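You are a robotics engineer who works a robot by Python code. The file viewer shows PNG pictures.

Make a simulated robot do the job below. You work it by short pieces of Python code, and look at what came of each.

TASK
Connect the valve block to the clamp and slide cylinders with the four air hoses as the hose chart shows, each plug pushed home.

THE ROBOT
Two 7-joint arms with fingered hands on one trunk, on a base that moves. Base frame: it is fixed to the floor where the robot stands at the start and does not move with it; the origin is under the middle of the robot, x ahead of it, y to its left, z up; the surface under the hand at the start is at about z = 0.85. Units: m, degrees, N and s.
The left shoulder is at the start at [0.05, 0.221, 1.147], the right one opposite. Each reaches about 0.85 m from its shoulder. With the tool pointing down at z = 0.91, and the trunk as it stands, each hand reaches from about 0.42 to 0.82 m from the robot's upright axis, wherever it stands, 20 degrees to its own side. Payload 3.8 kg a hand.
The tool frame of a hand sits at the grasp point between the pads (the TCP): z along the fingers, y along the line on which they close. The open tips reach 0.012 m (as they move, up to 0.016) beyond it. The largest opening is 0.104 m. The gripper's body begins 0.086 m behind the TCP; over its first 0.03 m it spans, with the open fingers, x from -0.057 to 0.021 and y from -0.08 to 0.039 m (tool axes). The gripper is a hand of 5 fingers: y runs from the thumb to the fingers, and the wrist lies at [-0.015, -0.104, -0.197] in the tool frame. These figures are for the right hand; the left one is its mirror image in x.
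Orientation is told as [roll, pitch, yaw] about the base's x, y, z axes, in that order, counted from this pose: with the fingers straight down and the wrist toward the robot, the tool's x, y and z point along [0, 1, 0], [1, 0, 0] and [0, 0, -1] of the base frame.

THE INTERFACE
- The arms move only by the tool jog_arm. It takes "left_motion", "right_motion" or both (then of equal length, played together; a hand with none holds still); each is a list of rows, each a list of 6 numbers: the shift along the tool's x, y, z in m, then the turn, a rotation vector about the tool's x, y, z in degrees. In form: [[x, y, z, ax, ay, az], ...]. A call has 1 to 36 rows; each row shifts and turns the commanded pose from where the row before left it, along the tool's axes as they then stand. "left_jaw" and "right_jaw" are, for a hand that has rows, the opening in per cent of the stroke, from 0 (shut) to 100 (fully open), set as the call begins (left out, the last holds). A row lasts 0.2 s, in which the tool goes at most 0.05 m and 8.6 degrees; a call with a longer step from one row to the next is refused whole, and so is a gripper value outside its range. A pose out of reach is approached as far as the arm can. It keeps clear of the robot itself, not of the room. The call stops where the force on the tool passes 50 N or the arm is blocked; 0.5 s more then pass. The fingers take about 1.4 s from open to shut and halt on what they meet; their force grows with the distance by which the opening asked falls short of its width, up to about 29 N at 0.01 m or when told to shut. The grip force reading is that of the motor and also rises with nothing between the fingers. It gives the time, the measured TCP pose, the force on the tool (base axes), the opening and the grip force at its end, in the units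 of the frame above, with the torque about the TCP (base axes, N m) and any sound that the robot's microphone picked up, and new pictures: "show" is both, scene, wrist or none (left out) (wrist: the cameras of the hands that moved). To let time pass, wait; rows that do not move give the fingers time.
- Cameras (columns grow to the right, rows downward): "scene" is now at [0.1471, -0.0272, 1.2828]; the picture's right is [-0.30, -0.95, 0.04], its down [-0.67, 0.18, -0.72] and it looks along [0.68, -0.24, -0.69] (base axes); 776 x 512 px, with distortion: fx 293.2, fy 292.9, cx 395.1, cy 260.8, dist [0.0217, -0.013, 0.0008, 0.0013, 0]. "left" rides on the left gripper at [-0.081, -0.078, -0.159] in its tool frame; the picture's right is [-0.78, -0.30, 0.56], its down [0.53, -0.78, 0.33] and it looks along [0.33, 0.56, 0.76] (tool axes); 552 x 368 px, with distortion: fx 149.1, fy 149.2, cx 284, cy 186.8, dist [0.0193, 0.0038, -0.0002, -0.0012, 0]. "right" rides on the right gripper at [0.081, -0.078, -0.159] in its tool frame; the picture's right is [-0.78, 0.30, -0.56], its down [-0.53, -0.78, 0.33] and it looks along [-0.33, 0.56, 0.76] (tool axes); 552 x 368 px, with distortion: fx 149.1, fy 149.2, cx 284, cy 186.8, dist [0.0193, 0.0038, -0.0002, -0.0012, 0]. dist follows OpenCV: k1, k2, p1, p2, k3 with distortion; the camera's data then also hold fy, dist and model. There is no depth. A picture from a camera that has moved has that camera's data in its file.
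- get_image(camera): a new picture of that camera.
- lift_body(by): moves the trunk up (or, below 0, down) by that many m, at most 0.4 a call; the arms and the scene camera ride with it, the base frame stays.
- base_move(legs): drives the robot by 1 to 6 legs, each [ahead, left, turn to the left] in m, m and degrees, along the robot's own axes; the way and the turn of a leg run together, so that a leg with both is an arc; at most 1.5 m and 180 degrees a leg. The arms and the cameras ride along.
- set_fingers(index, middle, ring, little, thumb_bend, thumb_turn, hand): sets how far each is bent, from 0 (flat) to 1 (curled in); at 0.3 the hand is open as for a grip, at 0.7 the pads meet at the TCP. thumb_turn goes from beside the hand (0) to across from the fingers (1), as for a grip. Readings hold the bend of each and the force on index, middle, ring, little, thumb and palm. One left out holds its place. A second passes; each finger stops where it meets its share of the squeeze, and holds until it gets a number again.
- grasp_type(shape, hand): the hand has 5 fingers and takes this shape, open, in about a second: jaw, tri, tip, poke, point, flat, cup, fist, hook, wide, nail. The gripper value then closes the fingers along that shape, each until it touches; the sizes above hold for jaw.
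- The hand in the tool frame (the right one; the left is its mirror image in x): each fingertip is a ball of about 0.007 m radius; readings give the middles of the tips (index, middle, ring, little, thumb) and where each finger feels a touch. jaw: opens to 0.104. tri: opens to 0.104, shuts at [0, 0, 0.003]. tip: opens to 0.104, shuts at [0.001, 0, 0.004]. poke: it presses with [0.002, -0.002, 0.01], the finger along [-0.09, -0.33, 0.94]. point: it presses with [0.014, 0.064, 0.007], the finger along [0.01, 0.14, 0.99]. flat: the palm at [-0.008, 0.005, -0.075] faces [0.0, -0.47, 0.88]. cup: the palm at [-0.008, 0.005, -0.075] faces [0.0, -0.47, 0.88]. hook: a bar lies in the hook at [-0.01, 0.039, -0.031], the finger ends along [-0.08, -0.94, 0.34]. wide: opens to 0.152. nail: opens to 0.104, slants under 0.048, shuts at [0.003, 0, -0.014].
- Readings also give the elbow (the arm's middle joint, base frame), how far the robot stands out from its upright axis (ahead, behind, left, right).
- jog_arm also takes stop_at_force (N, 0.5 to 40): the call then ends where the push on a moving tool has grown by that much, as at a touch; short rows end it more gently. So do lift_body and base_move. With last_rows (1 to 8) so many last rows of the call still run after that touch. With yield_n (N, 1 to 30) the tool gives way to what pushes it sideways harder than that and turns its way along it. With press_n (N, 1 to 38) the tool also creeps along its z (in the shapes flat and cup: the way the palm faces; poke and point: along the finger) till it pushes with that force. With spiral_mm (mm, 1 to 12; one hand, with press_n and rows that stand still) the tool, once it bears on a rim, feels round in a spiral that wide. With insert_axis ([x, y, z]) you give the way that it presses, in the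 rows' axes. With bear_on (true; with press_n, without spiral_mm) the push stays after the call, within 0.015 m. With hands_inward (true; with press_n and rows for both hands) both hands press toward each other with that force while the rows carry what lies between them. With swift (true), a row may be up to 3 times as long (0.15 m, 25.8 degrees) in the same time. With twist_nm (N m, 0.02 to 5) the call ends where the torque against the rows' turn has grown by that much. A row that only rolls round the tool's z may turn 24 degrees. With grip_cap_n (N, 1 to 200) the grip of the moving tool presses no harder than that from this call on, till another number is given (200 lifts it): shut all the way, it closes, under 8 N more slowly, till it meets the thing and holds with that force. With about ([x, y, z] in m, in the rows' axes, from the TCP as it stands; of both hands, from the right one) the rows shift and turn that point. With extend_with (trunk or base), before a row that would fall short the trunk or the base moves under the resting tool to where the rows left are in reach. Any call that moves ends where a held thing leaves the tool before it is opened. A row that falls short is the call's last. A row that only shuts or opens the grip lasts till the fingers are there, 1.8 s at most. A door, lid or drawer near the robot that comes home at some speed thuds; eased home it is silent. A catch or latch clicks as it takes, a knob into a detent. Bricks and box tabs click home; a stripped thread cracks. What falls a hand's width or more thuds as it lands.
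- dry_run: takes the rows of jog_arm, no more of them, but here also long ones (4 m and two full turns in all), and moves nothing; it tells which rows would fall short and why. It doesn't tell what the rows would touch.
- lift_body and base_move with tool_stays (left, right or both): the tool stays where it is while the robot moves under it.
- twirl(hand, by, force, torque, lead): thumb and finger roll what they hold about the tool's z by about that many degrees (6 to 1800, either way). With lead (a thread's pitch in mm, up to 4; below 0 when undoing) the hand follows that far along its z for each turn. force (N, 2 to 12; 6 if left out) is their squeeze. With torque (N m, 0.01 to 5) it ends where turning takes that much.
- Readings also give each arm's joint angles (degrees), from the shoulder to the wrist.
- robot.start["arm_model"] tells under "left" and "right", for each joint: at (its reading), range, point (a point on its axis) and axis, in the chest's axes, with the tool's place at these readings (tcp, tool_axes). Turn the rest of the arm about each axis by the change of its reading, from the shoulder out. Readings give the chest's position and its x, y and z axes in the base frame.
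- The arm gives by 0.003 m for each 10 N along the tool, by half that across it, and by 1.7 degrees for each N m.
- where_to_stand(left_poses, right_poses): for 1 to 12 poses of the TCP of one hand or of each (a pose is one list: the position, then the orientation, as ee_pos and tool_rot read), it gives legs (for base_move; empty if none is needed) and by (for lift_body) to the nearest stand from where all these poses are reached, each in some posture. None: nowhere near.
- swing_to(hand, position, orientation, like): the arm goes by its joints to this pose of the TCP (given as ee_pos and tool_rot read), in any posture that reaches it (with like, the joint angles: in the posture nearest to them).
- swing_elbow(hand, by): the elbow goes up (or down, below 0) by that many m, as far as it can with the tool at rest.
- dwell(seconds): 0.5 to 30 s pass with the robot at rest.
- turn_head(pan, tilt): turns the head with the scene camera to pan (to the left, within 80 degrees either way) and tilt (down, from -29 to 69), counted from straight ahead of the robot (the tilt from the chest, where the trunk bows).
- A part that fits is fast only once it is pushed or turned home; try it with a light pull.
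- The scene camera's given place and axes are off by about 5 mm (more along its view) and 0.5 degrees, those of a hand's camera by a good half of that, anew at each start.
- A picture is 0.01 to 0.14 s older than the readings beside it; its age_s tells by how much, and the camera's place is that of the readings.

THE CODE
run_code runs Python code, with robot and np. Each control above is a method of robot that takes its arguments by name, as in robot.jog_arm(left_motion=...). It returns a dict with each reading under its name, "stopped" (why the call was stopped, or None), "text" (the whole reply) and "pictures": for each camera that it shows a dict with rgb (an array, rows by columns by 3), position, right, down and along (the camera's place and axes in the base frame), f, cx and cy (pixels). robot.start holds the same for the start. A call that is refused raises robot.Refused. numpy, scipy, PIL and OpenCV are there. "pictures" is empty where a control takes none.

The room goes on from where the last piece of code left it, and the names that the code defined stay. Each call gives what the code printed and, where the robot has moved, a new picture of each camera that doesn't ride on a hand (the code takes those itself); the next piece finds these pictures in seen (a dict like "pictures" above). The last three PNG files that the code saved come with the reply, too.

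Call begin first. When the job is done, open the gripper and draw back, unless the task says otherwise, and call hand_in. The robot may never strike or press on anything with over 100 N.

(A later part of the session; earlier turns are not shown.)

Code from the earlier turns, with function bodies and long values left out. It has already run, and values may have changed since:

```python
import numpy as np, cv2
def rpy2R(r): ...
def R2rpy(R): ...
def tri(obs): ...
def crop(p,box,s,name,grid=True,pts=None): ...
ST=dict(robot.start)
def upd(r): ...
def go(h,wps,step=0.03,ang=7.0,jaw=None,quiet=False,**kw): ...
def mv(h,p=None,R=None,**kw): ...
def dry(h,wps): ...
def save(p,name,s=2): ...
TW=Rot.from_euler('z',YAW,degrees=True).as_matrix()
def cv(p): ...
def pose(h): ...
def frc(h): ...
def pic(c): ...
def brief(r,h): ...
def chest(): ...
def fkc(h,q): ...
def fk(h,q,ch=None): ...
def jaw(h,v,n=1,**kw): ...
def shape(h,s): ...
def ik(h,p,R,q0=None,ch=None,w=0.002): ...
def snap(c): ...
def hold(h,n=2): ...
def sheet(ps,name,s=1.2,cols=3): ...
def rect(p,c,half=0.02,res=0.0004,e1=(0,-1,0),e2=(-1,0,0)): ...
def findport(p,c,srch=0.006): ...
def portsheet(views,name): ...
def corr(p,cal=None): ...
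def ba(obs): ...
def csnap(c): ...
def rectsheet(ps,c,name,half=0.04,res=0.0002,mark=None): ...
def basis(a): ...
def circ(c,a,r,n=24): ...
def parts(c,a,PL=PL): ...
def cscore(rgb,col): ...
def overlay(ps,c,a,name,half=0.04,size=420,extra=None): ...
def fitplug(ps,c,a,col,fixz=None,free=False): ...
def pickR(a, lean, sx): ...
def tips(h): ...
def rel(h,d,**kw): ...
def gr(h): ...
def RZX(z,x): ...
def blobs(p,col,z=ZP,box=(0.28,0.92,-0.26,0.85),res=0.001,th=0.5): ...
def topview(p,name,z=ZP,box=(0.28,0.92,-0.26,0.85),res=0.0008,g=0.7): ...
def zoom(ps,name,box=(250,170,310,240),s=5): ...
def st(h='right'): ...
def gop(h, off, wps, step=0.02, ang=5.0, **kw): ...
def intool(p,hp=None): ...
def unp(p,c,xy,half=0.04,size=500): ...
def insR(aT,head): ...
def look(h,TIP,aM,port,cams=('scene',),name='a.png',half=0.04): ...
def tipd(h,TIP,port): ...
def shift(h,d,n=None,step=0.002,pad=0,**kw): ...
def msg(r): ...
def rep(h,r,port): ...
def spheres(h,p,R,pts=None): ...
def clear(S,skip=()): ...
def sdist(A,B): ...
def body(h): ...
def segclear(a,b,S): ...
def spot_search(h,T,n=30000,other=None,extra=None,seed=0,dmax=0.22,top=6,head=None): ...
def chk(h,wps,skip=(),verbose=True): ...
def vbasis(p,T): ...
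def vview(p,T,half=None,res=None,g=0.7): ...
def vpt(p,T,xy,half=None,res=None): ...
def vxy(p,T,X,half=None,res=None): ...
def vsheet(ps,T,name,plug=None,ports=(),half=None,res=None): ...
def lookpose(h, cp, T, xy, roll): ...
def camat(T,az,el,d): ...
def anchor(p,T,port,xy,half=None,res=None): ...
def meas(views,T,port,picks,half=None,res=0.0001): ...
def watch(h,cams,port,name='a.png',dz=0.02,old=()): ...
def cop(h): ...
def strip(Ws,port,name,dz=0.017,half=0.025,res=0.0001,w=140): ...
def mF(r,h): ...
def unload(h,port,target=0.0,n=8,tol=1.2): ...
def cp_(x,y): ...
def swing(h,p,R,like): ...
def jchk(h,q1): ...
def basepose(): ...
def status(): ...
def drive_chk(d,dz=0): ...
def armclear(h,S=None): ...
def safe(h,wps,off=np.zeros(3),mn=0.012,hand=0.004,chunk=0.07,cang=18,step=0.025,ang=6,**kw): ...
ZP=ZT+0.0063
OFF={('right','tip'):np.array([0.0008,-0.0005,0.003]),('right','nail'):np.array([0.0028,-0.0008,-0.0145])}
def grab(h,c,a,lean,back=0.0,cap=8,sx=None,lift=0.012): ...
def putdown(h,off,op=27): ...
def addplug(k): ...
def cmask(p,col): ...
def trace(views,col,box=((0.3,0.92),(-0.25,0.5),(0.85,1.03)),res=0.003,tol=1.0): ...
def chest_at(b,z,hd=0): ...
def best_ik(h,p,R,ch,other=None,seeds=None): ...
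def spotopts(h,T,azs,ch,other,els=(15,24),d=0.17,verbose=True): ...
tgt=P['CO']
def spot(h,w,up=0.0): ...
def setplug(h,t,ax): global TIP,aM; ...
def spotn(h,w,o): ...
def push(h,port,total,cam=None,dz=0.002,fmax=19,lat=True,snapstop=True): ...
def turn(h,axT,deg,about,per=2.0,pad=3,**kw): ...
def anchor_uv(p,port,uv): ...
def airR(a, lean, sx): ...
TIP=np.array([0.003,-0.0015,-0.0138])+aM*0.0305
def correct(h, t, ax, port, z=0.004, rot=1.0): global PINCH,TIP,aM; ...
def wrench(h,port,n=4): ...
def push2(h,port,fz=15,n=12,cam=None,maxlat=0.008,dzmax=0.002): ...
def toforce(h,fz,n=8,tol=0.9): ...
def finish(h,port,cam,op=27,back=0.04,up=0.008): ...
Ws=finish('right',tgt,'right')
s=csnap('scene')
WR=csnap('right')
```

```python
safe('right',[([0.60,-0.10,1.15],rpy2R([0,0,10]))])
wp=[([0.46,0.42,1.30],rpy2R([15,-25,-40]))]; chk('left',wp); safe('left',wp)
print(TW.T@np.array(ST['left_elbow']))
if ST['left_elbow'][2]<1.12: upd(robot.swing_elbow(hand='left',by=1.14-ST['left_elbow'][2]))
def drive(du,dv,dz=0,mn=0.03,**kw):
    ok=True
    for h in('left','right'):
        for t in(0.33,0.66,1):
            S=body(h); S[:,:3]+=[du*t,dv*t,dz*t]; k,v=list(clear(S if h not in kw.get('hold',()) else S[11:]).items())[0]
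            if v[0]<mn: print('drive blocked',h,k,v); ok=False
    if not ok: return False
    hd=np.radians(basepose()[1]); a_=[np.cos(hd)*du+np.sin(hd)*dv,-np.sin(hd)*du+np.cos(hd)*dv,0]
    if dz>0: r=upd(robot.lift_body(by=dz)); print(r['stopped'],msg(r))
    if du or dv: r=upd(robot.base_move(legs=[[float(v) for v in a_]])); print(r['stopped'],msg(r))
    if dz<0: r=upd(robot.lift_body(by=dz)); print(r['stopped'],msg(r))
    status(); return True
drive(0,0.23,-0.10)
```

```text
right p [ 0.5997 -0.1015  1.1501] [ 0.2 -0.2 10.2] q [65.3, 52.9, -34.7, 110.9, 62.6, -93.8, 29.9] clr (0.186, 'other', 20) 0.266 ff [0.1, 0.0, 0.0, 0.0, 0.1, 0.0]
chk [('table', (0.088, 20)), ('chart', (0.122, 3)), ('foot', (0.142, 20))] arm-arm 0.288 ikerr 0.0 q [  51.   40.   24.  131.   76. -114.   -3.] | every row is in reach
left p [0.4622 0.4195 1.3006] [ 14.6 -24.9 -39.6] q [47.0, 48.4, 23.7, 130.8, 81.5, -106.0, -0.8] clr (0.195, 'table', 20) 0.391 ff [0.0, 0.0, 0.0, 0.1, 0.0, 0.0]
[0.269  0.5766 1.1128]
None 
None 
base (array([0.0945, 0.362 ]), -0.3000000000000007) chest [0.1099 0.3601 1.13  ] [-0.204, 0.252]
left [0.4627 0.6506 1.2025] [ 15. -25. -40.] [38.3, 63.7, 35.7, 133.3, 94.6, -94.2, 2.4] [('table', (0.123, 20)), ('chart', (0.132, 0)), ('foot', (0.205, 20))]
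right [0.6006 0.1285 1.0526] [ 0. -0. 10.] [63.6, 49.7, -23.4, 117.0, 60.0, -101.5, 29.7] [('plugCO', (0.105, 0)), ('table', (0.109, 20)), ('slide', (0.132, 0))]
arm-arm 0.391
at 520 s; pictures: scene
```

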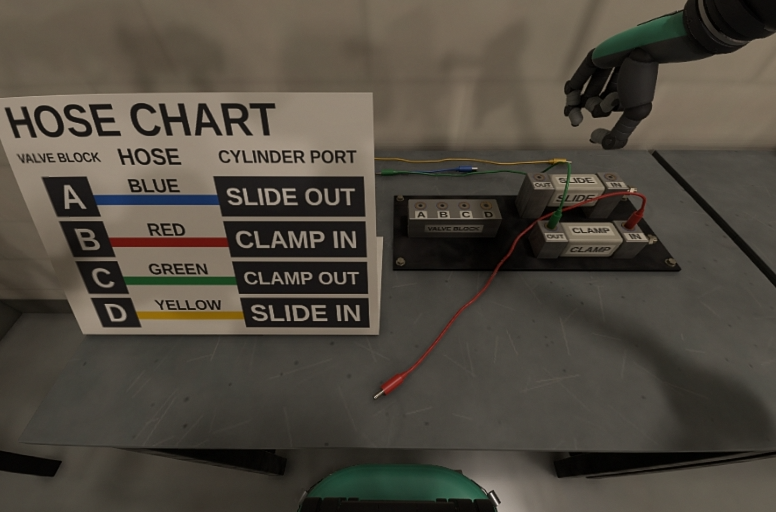

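```python
shape('right','tip'); jaw('right',24)
upd(robot.swing_elbow(hand='right',by=0.05))
safe('right',[([0.74,0.22,1.02],rpy2R([10,0,5])),([0.80,0.30,0.92],rpy2R([15,0,0]))]); hold('right')
WR=csnap('right'); save(WR,'a.png',2); topview(WR,'b.png',z=0.854,box=(0.74,0.91,0.15,0.46),res=0.00025)
```

```text
right p [0.8013 0.3001 0.9199] [14.9 -0.3 -0.1] q [78.0, 17.9, -53.8, 64.8, 46.5, -67.3, 41.2] clr (0.081, 'wall', 11) 0.361 ff [0.1, 0.0, 0.0, 0.0, 0.1, 0.0]
at 529 s; pictures: scene, a.png, b.png
```

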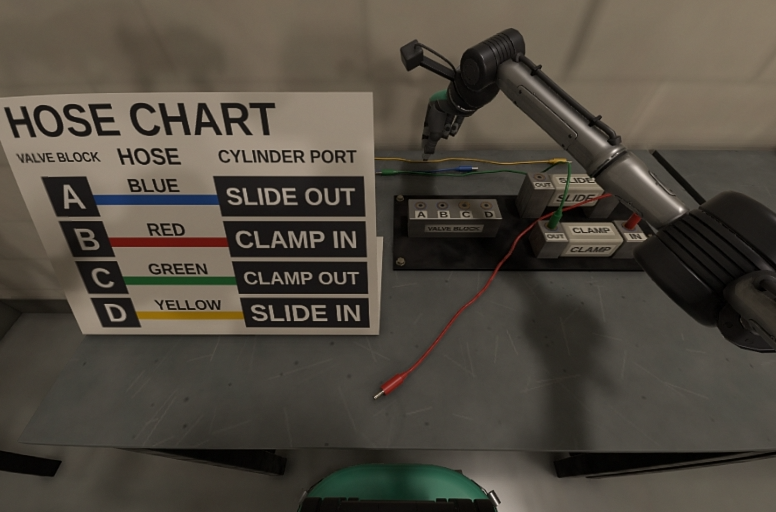

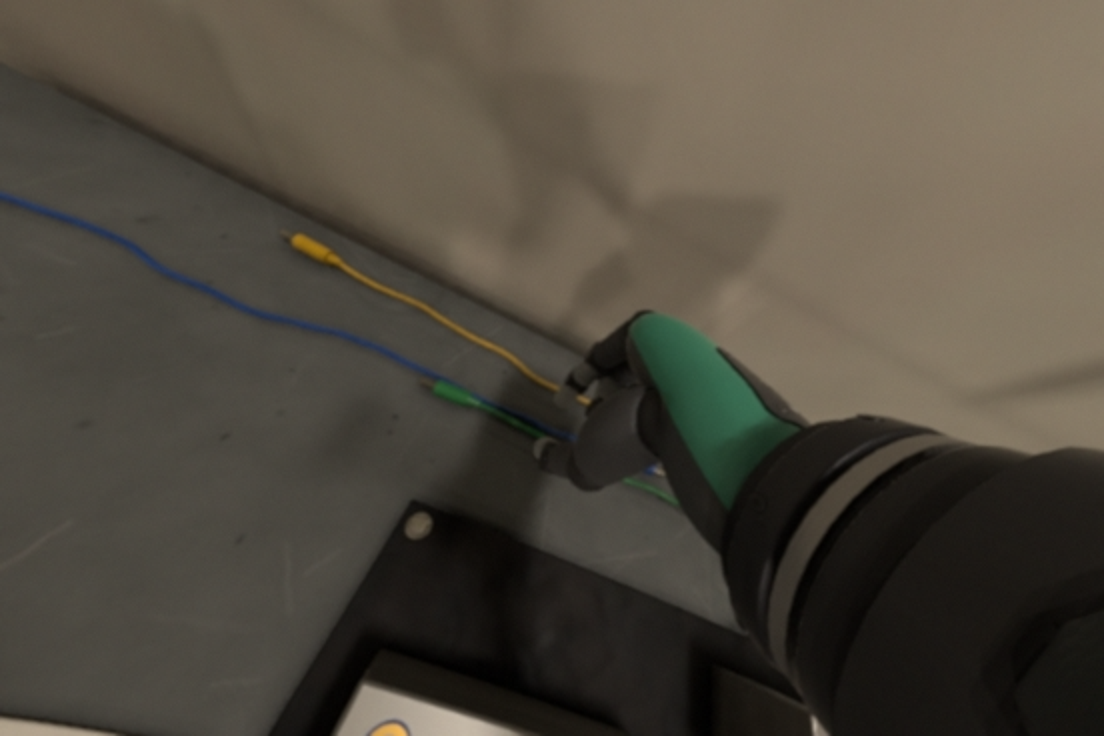

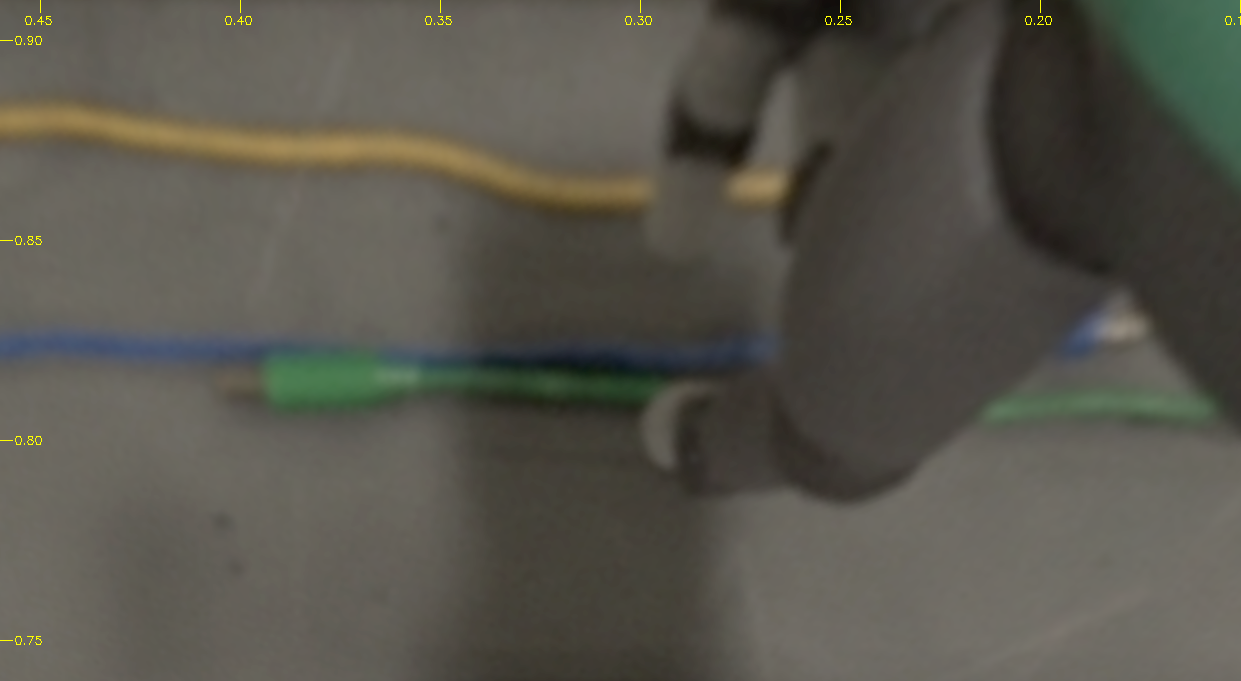

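```python
c,a,_=fitplug([WR],np.array([0.8145,0.38,ZP]),[0,1,0],'green',fixz=ZP); print(c,a)
jaw('right',34); off=OFF[('right','tip')]
Rg=pickR([0,1,0],8,1); g=c+[0.006,-0.003,0.0075]
if safe('right',[(g+[0,0,0.03],Rg)],off):
    r=shift('right',[0,0,-0.03],step=0.003,stop_at_force=2); print(r['stopped'],tips('right')[[0,4]])
    W0=csnap('right')
    r=shift('right',[-0.042,0,0],step=0.003,stop_at_force=3); print(r['stopped'],tips('right')[[0,4]])
    W1=csnap('right')
    shift('right',[0.008,0,0]); shift('right',[0.0,-0.03,0.05],step=0.01,pad=2)
    WR=csnap('right'); topview(WR,'b.png',z=0.854,box=(0.70,0.87,0.25,0.46),res=0.00025); zoom([W0,W1],'a.png',box=(230,160,320,250),s=5)
```

```text
[0.8144 0.3776 0.8563] [-0.0388  0.9992  0.    ]
right p [0.8206 0.3747 0.8923] [ 8.  -0.1  0.1] q [84.2, -0.4, -58.8, 41.6, 39.7, -63.5, 40.3] clr (0.061, 'wall', 11) 0.327 ff [0.0, 0.0, 0.0, 0.0, 0.0, 0.1]
None [[0.8453 0.3745 0.8617]
 [0.7956 0.3747 0.8634]]
None [[0.8048 0.3726 0.8609]
 [0.7551 0.3727 0.8626]]
at 540 s; pictures: scene, b.png, a.png
```

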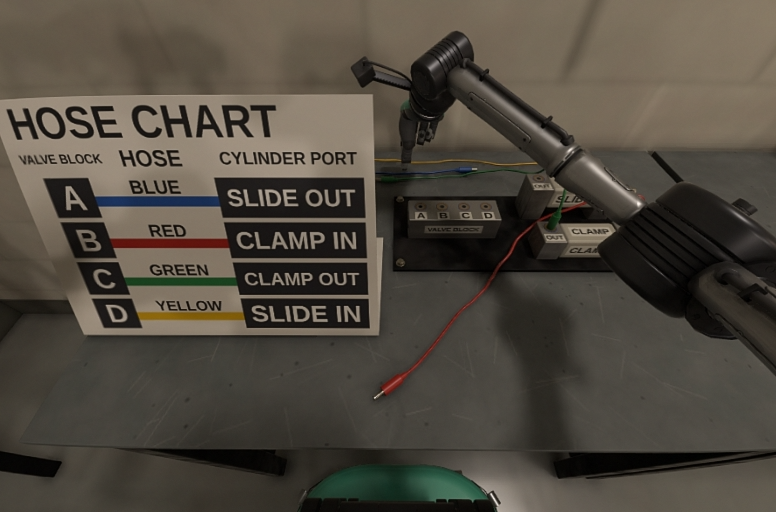

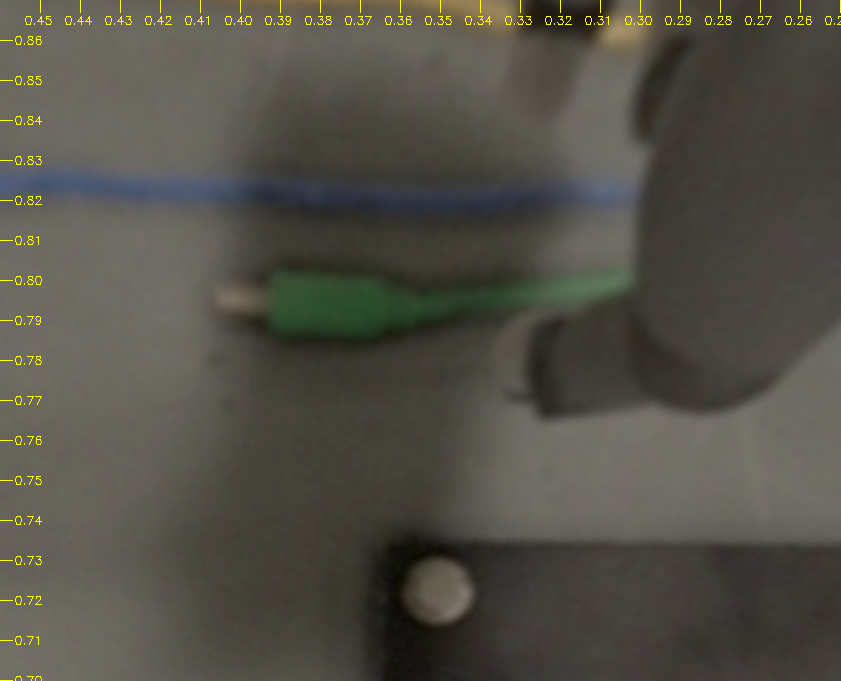

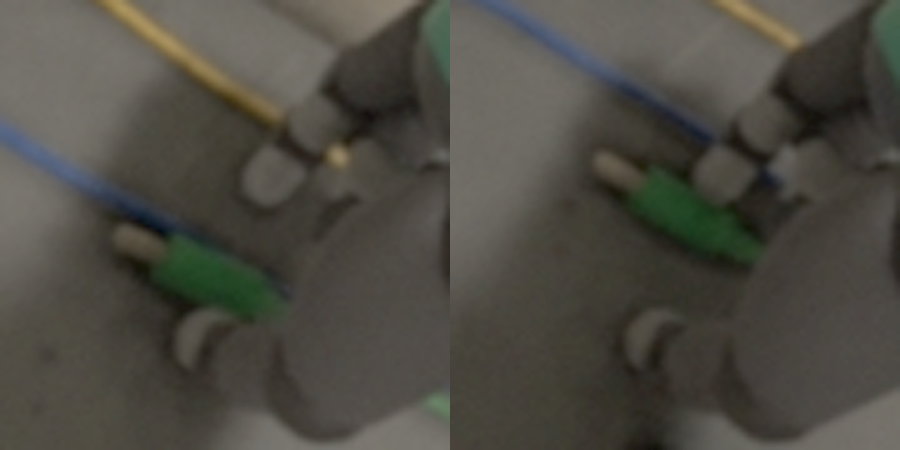

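```python
jaw('right',20)
c,a,_=fitplug([WR],np.array([0.794,0.377,ZP]),[0,1,0],'green',fixz=ZP); print(c,a)
G=grab('right',c-[0.001,0,0],a,0,cap=8,sx=1,lift=0.008)
if G:
    off=G[1]; ok=safe('right',[([0.765,0.398,ZP+0.009],pickR([0,1,0],0,1))],off,hand=0.0,step=0.01); st()
    putdown('right',off,op=24); shift('right',[0,-0.04,0.02],step=0.01); shape('right','nail'); jaw('right',24); hold('right')
    WR=csnap('right'); topview(WR,'b.png',z=0.854,box=(0.70,0.87,0.25,0.46),res=0.00025)
    c,a,_=fitplug([WR],np.array([0.765,0.398,ZP]),[0,1,0],'green',fixz=ZP); print(c,a)
```

```text
[0.7928 0.3784 0.8563] [0.0267 0.9996 0.    ]
right p [0.7936 0.3782 0.884 ] [-0.3  0.3 -1.3] q [82.9, 0.2, -63.2, 49.4, 33.8, -72.0, 46.3] clr (0.051, 'chart', 19) 0.302 ff [0.0, 0.0, 0.1, 0.0, 0.0, 0.1]
err [  1.2  -0.4 -12.9]
touch z [0.8583 0.8588] True [0.7, 0.1, 0.0, 0.0, 0.4, 0.0]
549.1 None 0.0088 8.2 [9.1, 0.0, 0.0, 0.0, 8.3, 0.1] [[0.0015, 0.0074, 0.0061], None, None, None, [0.001, -0.008, 0.0055]]
550.0 None 0.0085 8.0 [7.0, 0.0, 0.0, 0.0, 6.7, 0.0] [[0.0004, 0.0047, 0.0037], None, None, None, [0.0004, -0.0075, 0.005]]
right p [0.7655 0.3978 0.8655] [ 0.3  0.2 -0.1] q [78.5, 2.2, -64.0, 58.3, 31.0, -74.2, 50.6] clr (0.039, 'chart', 19) 0.284 ff [7.4, 0.0, 0.1, 0.1, 7.2, 0.0]
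551.9 None 0.0086 7.9 [7.4, 0.0, 0.1, 0.1, 7.2, 0.0] [[0.0015, 0.006, 0.004], None, None, None, [0.0013, -0.0066, 0.0042]]
[0.7663 0.3965 0.8563] [-0.043   0.9991  0.    ]
at 562 s; pictures: scene, g.png, b.png
```

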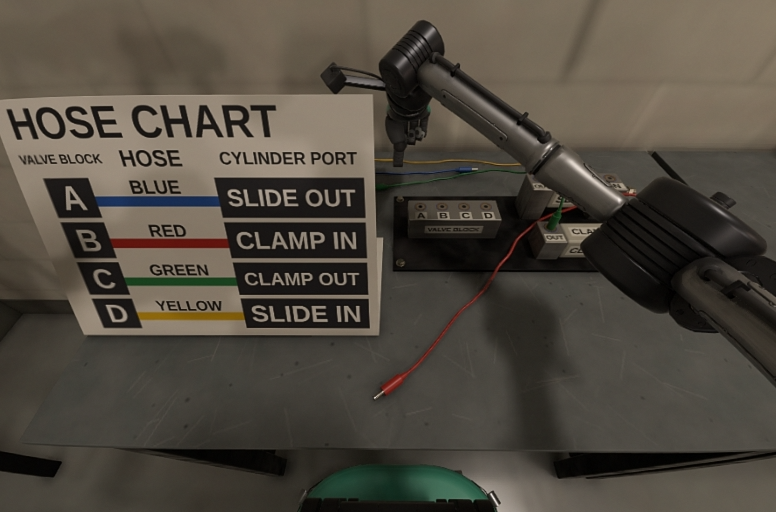

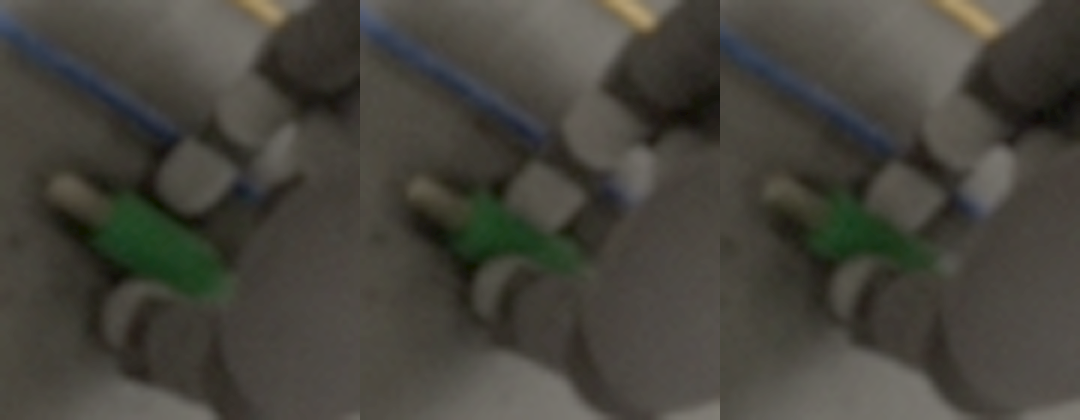

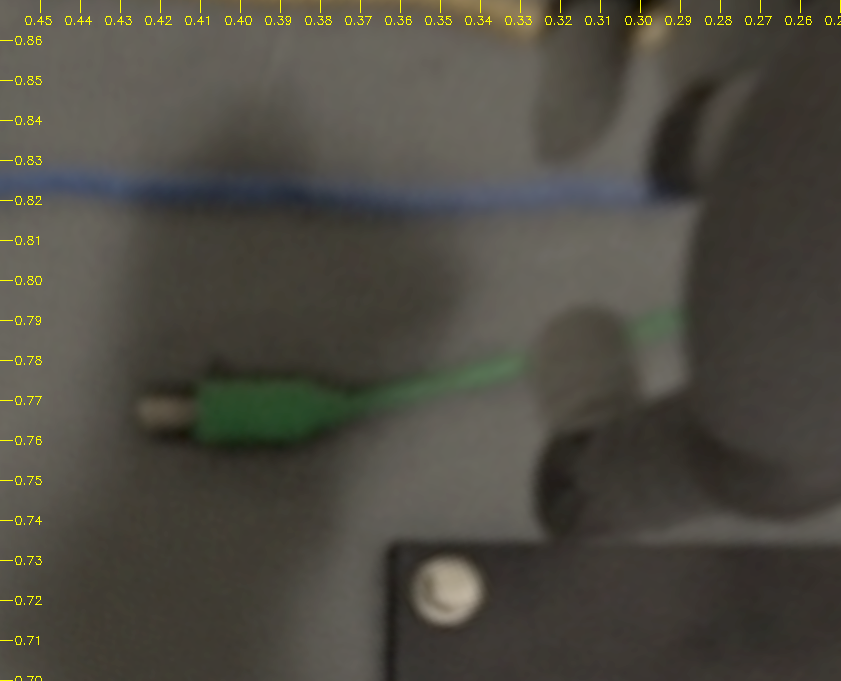

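```python
G=grab('right',c,a,8,cap=8,sx=1)
if G:
    off=G[1]; jaw('right',0,n=2,grip_cap_n=16)
    ok=safe('right',[([0.76,0.36,0.95],pickR([0,1,0],15,1)),([0.68,0.27,1.08],rpy2R([20,-15,10]))],off); st()
    if ok: drive(-0.09,0,0.10)
```

```text
right p [0.7671 0.3973 0.8857] [7.9 0.  2.5] q [75.6, 6.1, -60.0, 62.4, 34.8, -69.3, 48.4] clr (0.056, 'chart', 14) 0.29 ff [0.1, 0.1, 0.0, 0.0, 0.0, 0.0]
err [ 2.2  0.7 -9.3]
touch z [0.858  0.8589] True [0.1, 0.0, 0.0, 0.0, 1.1, 0.1]
569.6 None 0.0087 7.5 [9.7, 0.1, 0.1, 0.1, 7.2, 0.0] [[0.003, 0.0071, -0.0128], None, None, None, [0.003, -0.0069, -0.014]]
570.7 None 0.008 8.0 [6.6, 0.0, 0.0, 0.0, 6.6, 0.1] [[0.0039, 0.0052, -0.0138], None, None, None, [0.0026, -0.0071, -0.0152]]
right p [0.6801 0.2693 1.0802] [ 20.  -14.8  10.1] q [69.8, 38.4, -37.7, 107.3, 54.6, -74.3, 42.8] clr (0.107, 'table', 20) 0.322 ff [14.6, 0.0, 0.1, 0.1, 14.7, 0.0]
576.4 None 0.0059 16.4 [14.6, 0.0, 0.1, 0.1, 14.7, 0.0] [[0.0038, 0.0056, -0.0143], None, None, None, [0.0032, -0.0084, -0.0148]]
None 
None 
base (array([0.0055, 0.3631]), -0.20000000000000284) chest [-0.0079  0.3602  1.2329] [-0.306, 0.151]
left [0.3752 0.6503 1.3014] [ 15. -25. -40.] [33.5, 62.9, 29.2, 130.9, 90.2, -91.1, 0.0] [('table', (0.263, 20)), ('chart', (0.263, 0)), ('foot', (0.355, 20))]
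right [0.5964 0.2725 1.1656] [ 20. -15.  10.] [60.0, 29.2, -30.4, 100.3, 48.7, -77.2, 34.5] [('chart', (0.107, 0)), ('table', (0.188, 20)), ('valve', (0.256, 0))]
arm-arm 0.323
at 580 s; pictures: scene, g.png
```

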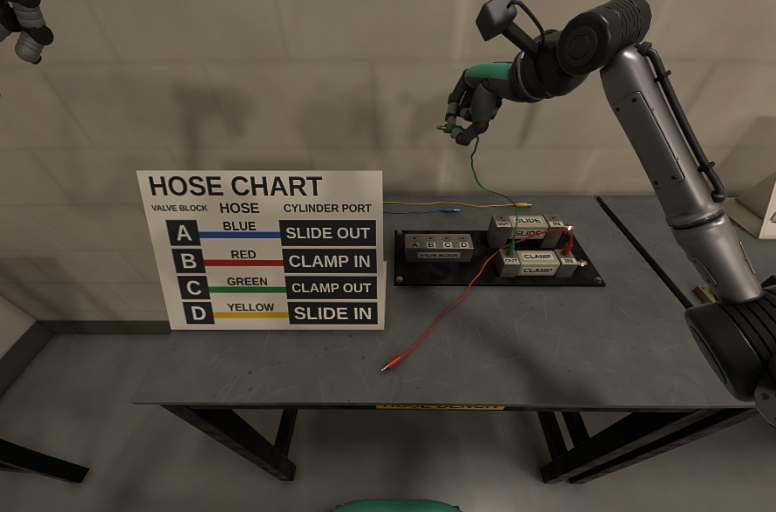

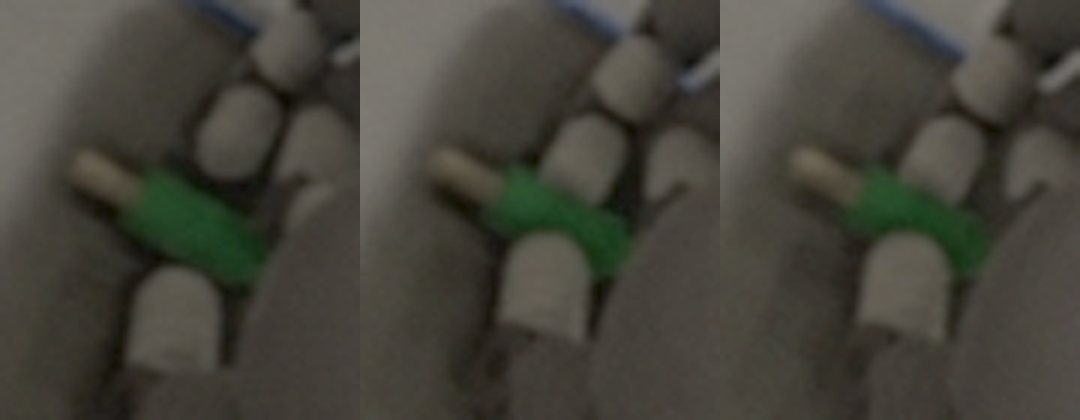

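```python
jaw('right',0,n=1,grip_cap_n=8)
ok=safe('right',[([0.50,0.27,1.19],rpy2R([20,-25,15])),([0.40,0.24,1.17],rpy2R([15,-25,20]))],off); st()
s=csnap('scene'); crop(s,(330,80,660,380),3.5,'a.png')
```

```text
t=586.1 stop=None right: p=[0.4134 0.2443 1.1575] rpy=[ 15.4 -25.   19.9] F=[ 0.1 -0.6  0.2] open=0.0069 g=8.0 ff=[8.3, 0.1, 0.0, 0.0, 8.4, 0.0] q=[27.2, 51.3, -7.5, 143.8, 56.5, -71.3, 38.1]
   >> right hand out of reach, approached as far as the arm can: row 3 (row 3: joint 4 at its end (1 is at the shoulder); short by 0.008 m and 0.0 degrees)
586.1 None 0.0069 8.0 [8.3, 0.1, 0.0, 0.0, 8.4, 0.0] [[0.0024, 0.005, -0.0135], None, None, None, [0.0024, -0.0082, -0.0146]]
at 586 s; pictures: scene, a.png
```

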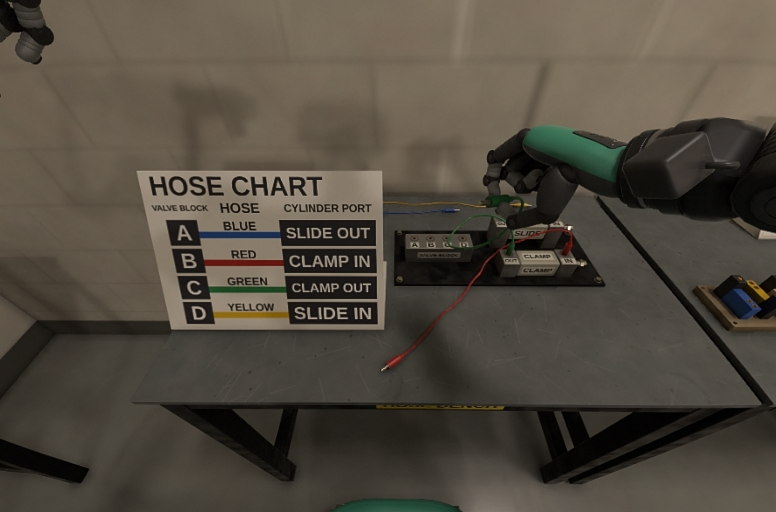

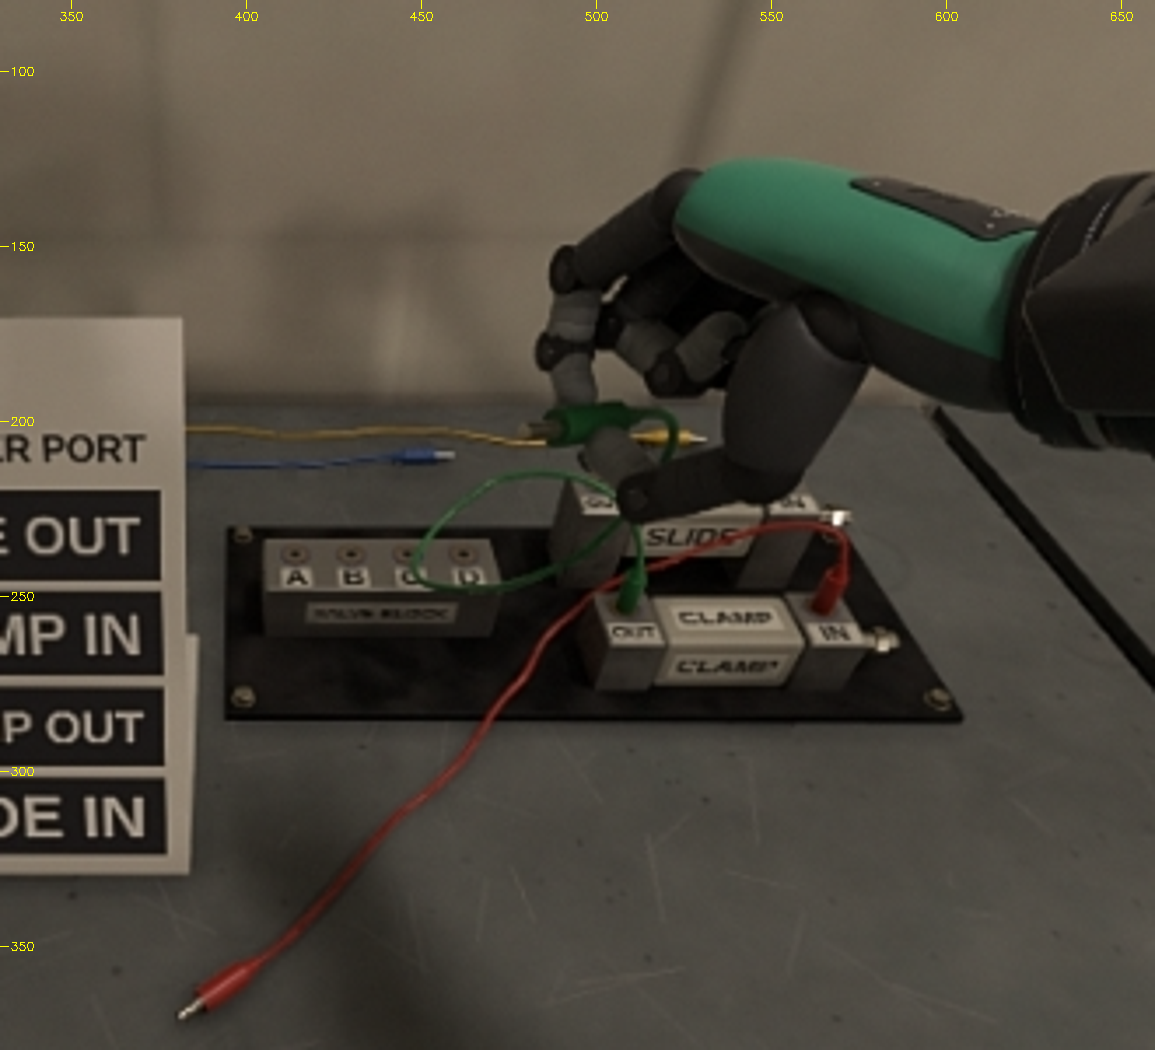

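```python
status()
import inspect
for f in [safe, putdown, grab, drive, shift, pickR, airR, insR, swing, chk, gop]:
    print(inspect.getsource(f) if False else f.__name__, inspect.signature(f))
p=csnap('scene')
save(p['rgb'],'s.png') if False else None
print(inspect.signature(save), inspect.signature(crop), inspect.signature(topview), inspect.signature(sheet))
```

```text
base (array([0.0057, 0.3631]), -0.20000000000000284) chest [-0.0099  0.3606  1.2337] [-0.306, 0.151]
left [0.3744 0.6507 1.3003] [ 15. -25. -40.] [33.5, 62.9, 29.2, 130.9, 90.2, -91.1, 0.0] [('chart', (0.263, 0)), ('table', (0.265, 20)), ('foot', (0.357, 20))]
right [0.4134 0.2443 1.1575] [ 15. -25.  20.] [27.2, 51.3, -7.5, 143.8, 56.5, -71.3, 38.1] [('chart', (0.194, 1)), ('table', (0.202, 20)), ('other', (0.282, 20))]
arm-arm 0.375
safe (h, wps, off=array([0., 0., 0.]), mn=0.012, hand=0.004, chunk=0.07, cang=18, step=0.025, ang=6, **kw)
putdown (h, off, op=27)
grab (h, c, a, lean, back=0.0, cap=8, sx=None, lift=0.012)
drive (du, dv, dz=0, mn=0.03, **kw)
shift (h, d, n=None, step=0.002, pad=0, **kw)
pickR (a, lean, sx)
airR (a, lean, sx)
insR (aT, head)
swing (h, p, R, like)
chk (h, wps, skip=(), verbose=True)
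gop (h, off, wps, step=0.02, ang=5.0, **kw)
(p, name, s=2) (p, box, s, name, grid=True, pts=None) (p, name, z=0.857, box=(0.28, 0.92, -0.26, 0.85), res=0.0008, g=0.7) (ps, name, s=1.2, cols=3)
at 586 s; pictures: none, as the robot has not moved
```

```python
p=csnap('scene')
save(p,'s.png',2)
topview(p,'t.png')
pr=csnap('right'); save(pr,'r.png',2)
```

```text
at 586 s; pictures: s.png, t.png, r.png
```

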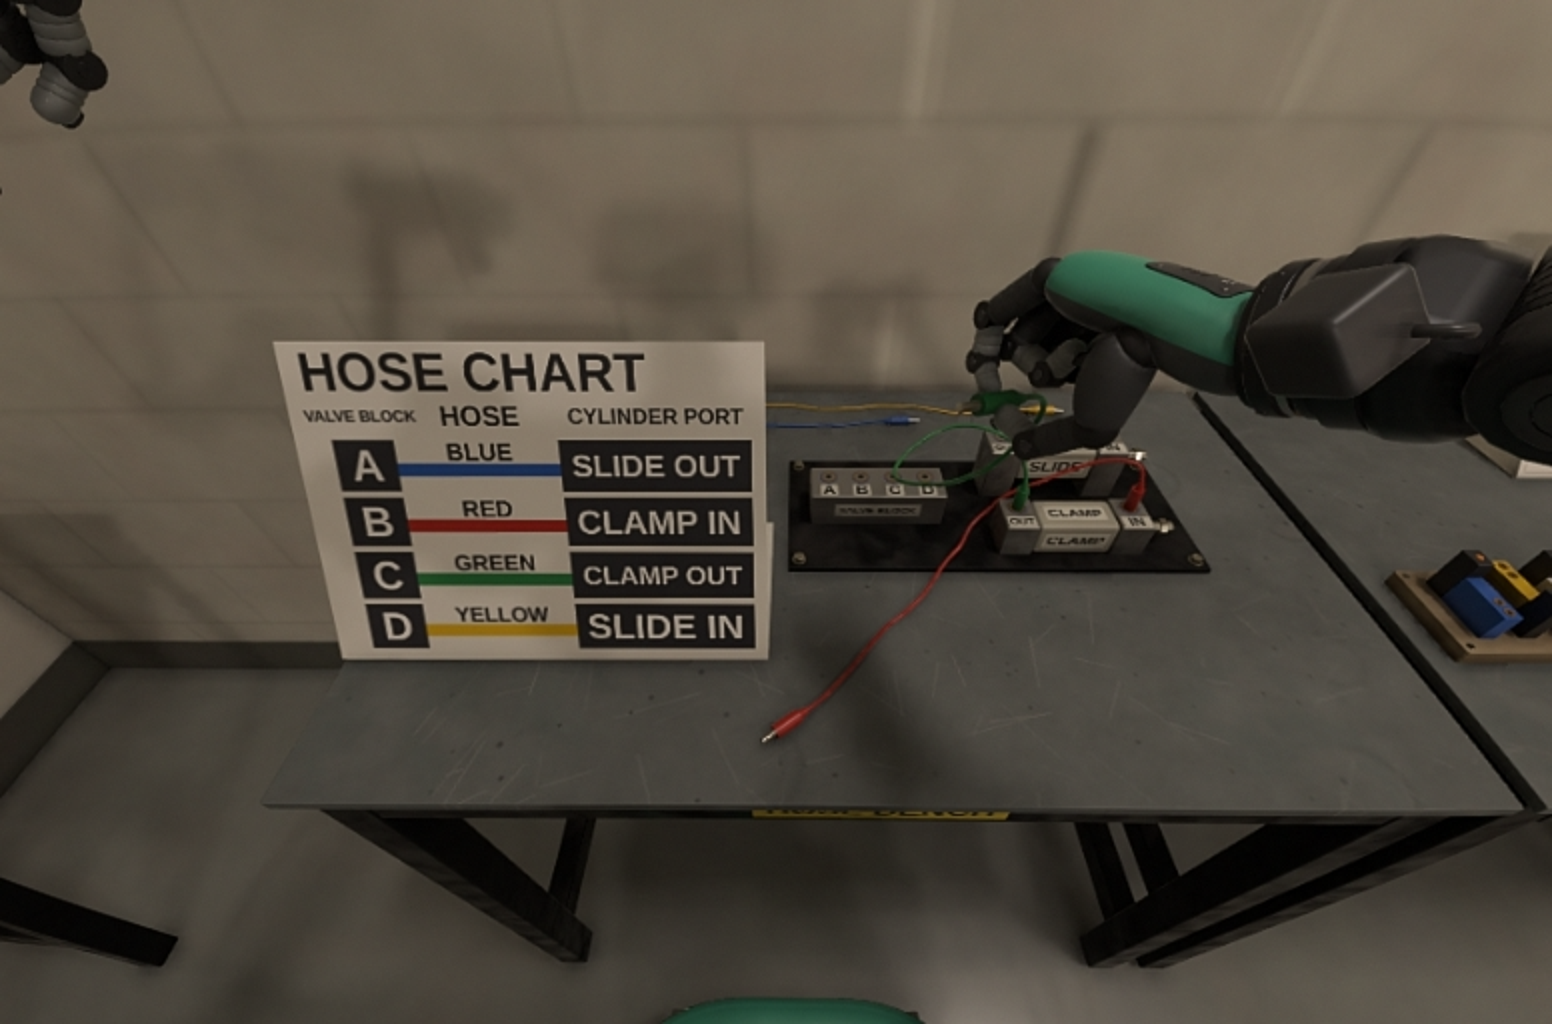

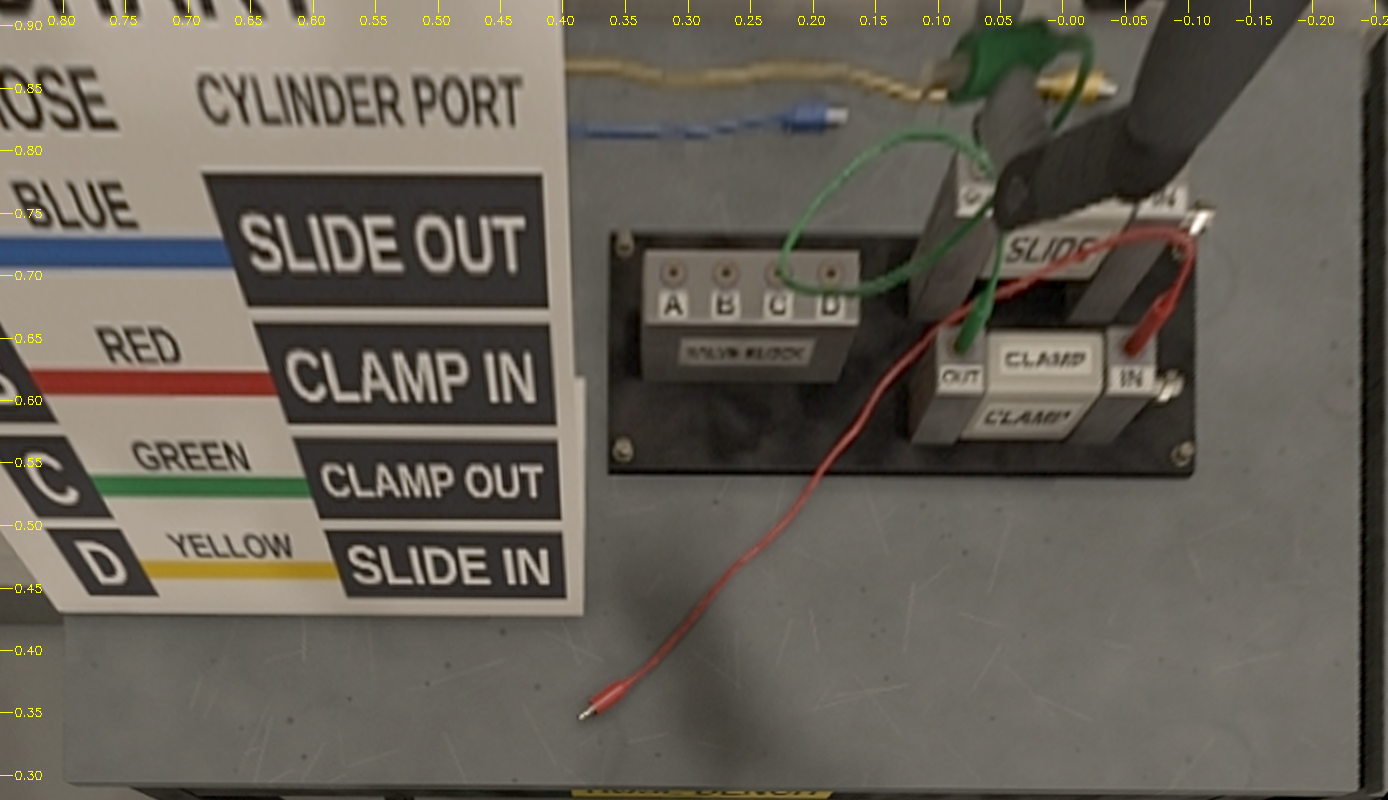

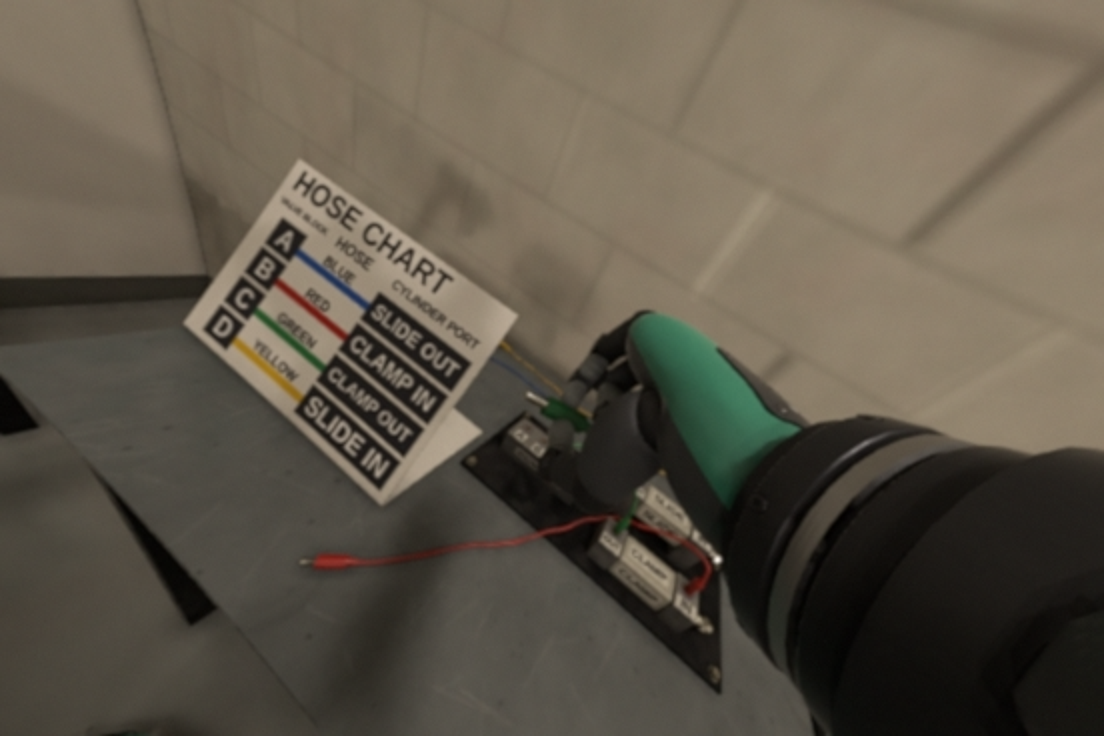

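```python
h='right'
Rg=pickR([0,1,0],8,1)
print(np.round(R2rpy(Rg)))
Rm=rpy2R([10,-15,10])
wps=[([0.45,0.08,1.14],Rm),([0.42,-0.02,1.05],Rg),([0.39,-0.02,0.92],Rg),([0.42,0.15,0.885],Rg)]
chk(h,wps)
```

```text
[8. 0. 0.]
chk [('table', (0.029, 0)), ('plate', (0.084, 4)), ('clamp', (0.097, 4))] arm-arm 0.398 ikerr 0.0 q [ -4.  31.  -6. 128.  23. -76.  26.] | every row is in reach
at 586 s; pictures: scene
```

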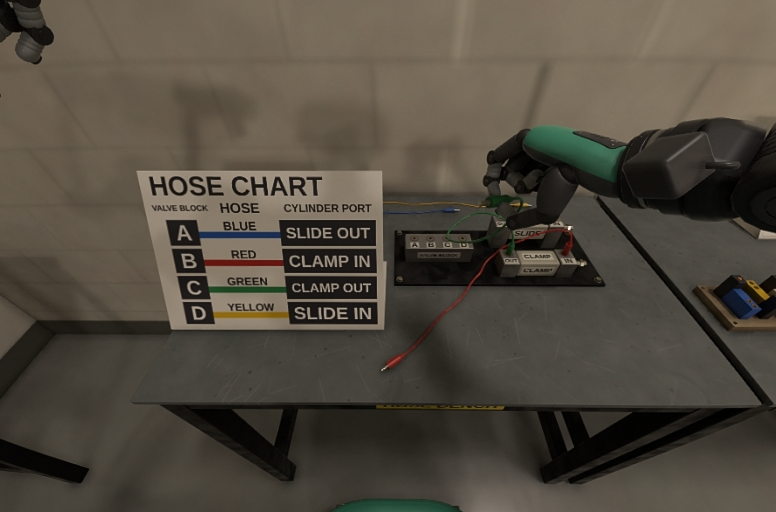

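```python
ok=safe(h,[([0.45,0.08,1.15],Rm),([0.42,-0.02,1.07],Rg)],off); st(h)
p=csnap('scene'); crop(p,(380,150,700,400),4,'s.png')
```

```text
right p [ 0.42   -0.0196  1.0683] [ 8.1  0.2 -0.3] q [-2.9, 56.7, 27.7, 122.4, 65.5, -84.9, 17.8] clr (0.222, 'plugCI', 11) 0.514 ff [7.8, 0.1, 0.0, 0.1, 7.7, 0.0]
591.8 None 0.0065 8.3 [7.8, 0.1, 0.0, 0.1, 7.7, 0.0] [[0.0027, 0.0053, -0.014], None, None, None, [0.0029, -0.0076, -0.0156]]
at 592 s; pictures: scene, s.png
```

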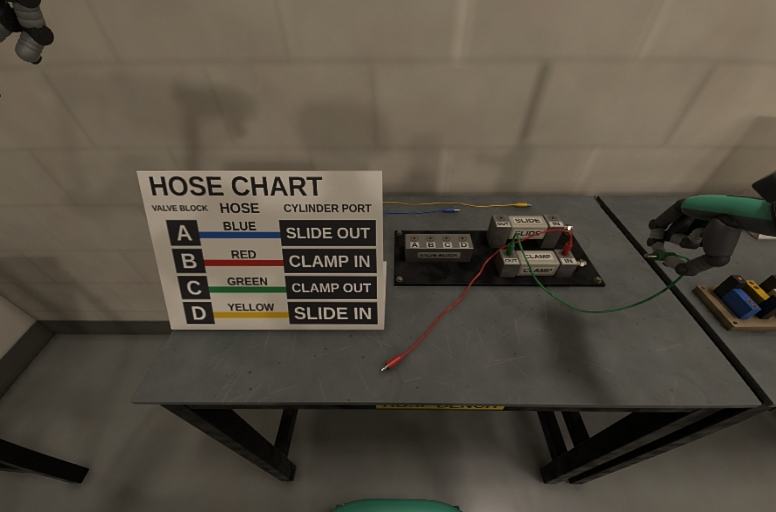

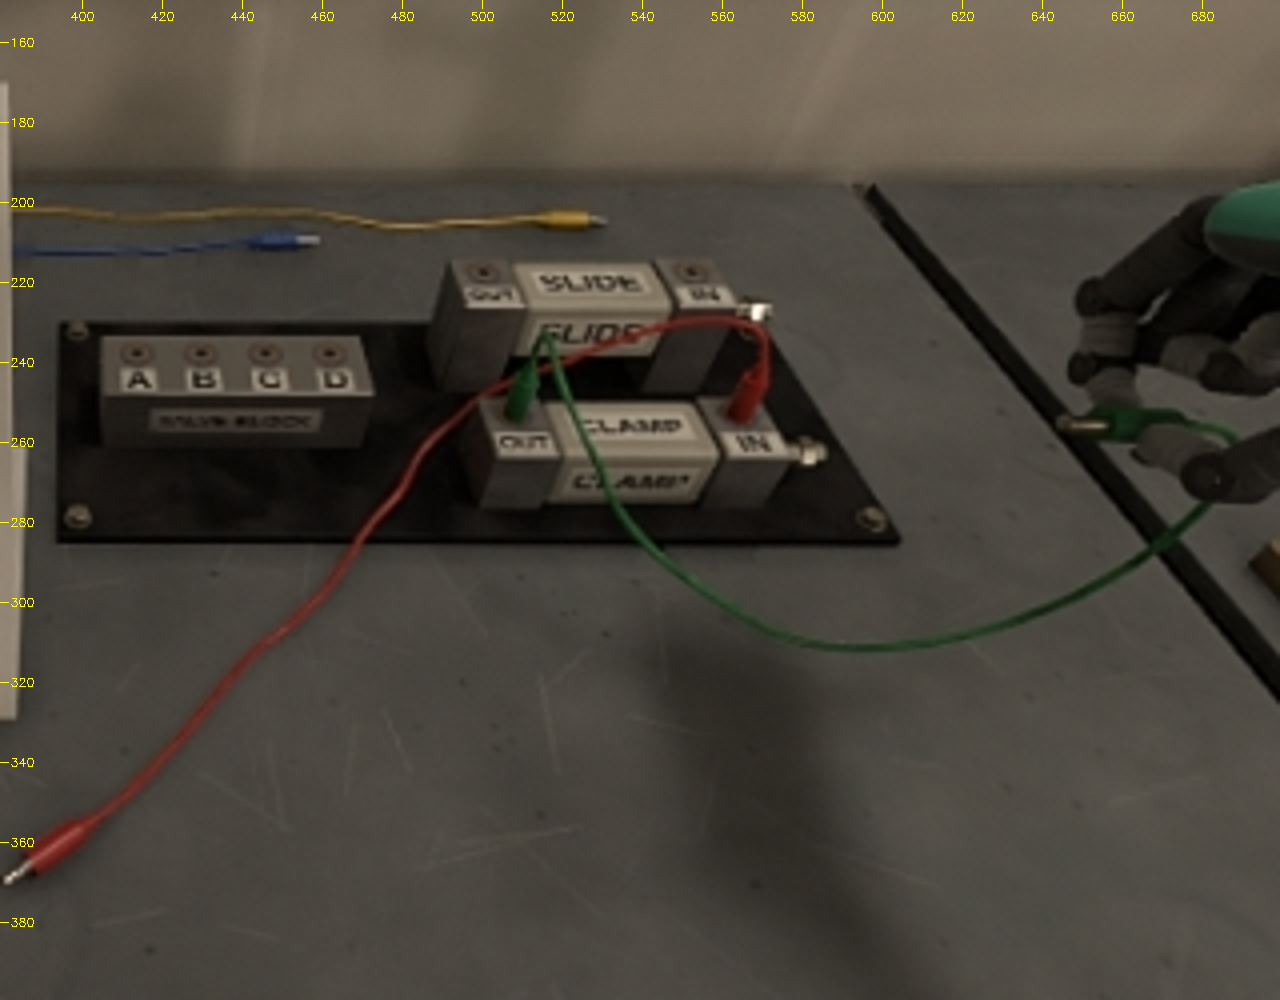

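```python
ok=safe(h,[([0.39,0.02,0.98],Rg),([0.40,0.10,0.91],Rg),([0.41,0.16,0.875],Rg)],off); st(h)
p=csnap('scene'); crop(p,(380,150,700,400),4,'s.png')
```

```text
right p [0.4088 0.159  0.8738] [ 8.  -0.1 -0.1] q [-6.7, 34.4, -10.0, 127.2, 21.2, -69.8, 31.0] clr (0.061, 'table', 11) 0.468 ff [8.3, 0.0, 0.1, 0.1, 8.4, 0.0]
598.1 None 0.0071 8.7 [8.3, 0.0, 0.1, 0.1, 8.4, 0.0] [[0.004, 0.0041, -0.0139], None, None, None, [0.0029, -0.008, -0.0136]]
at 598 s; pictures: scene, s.png
```

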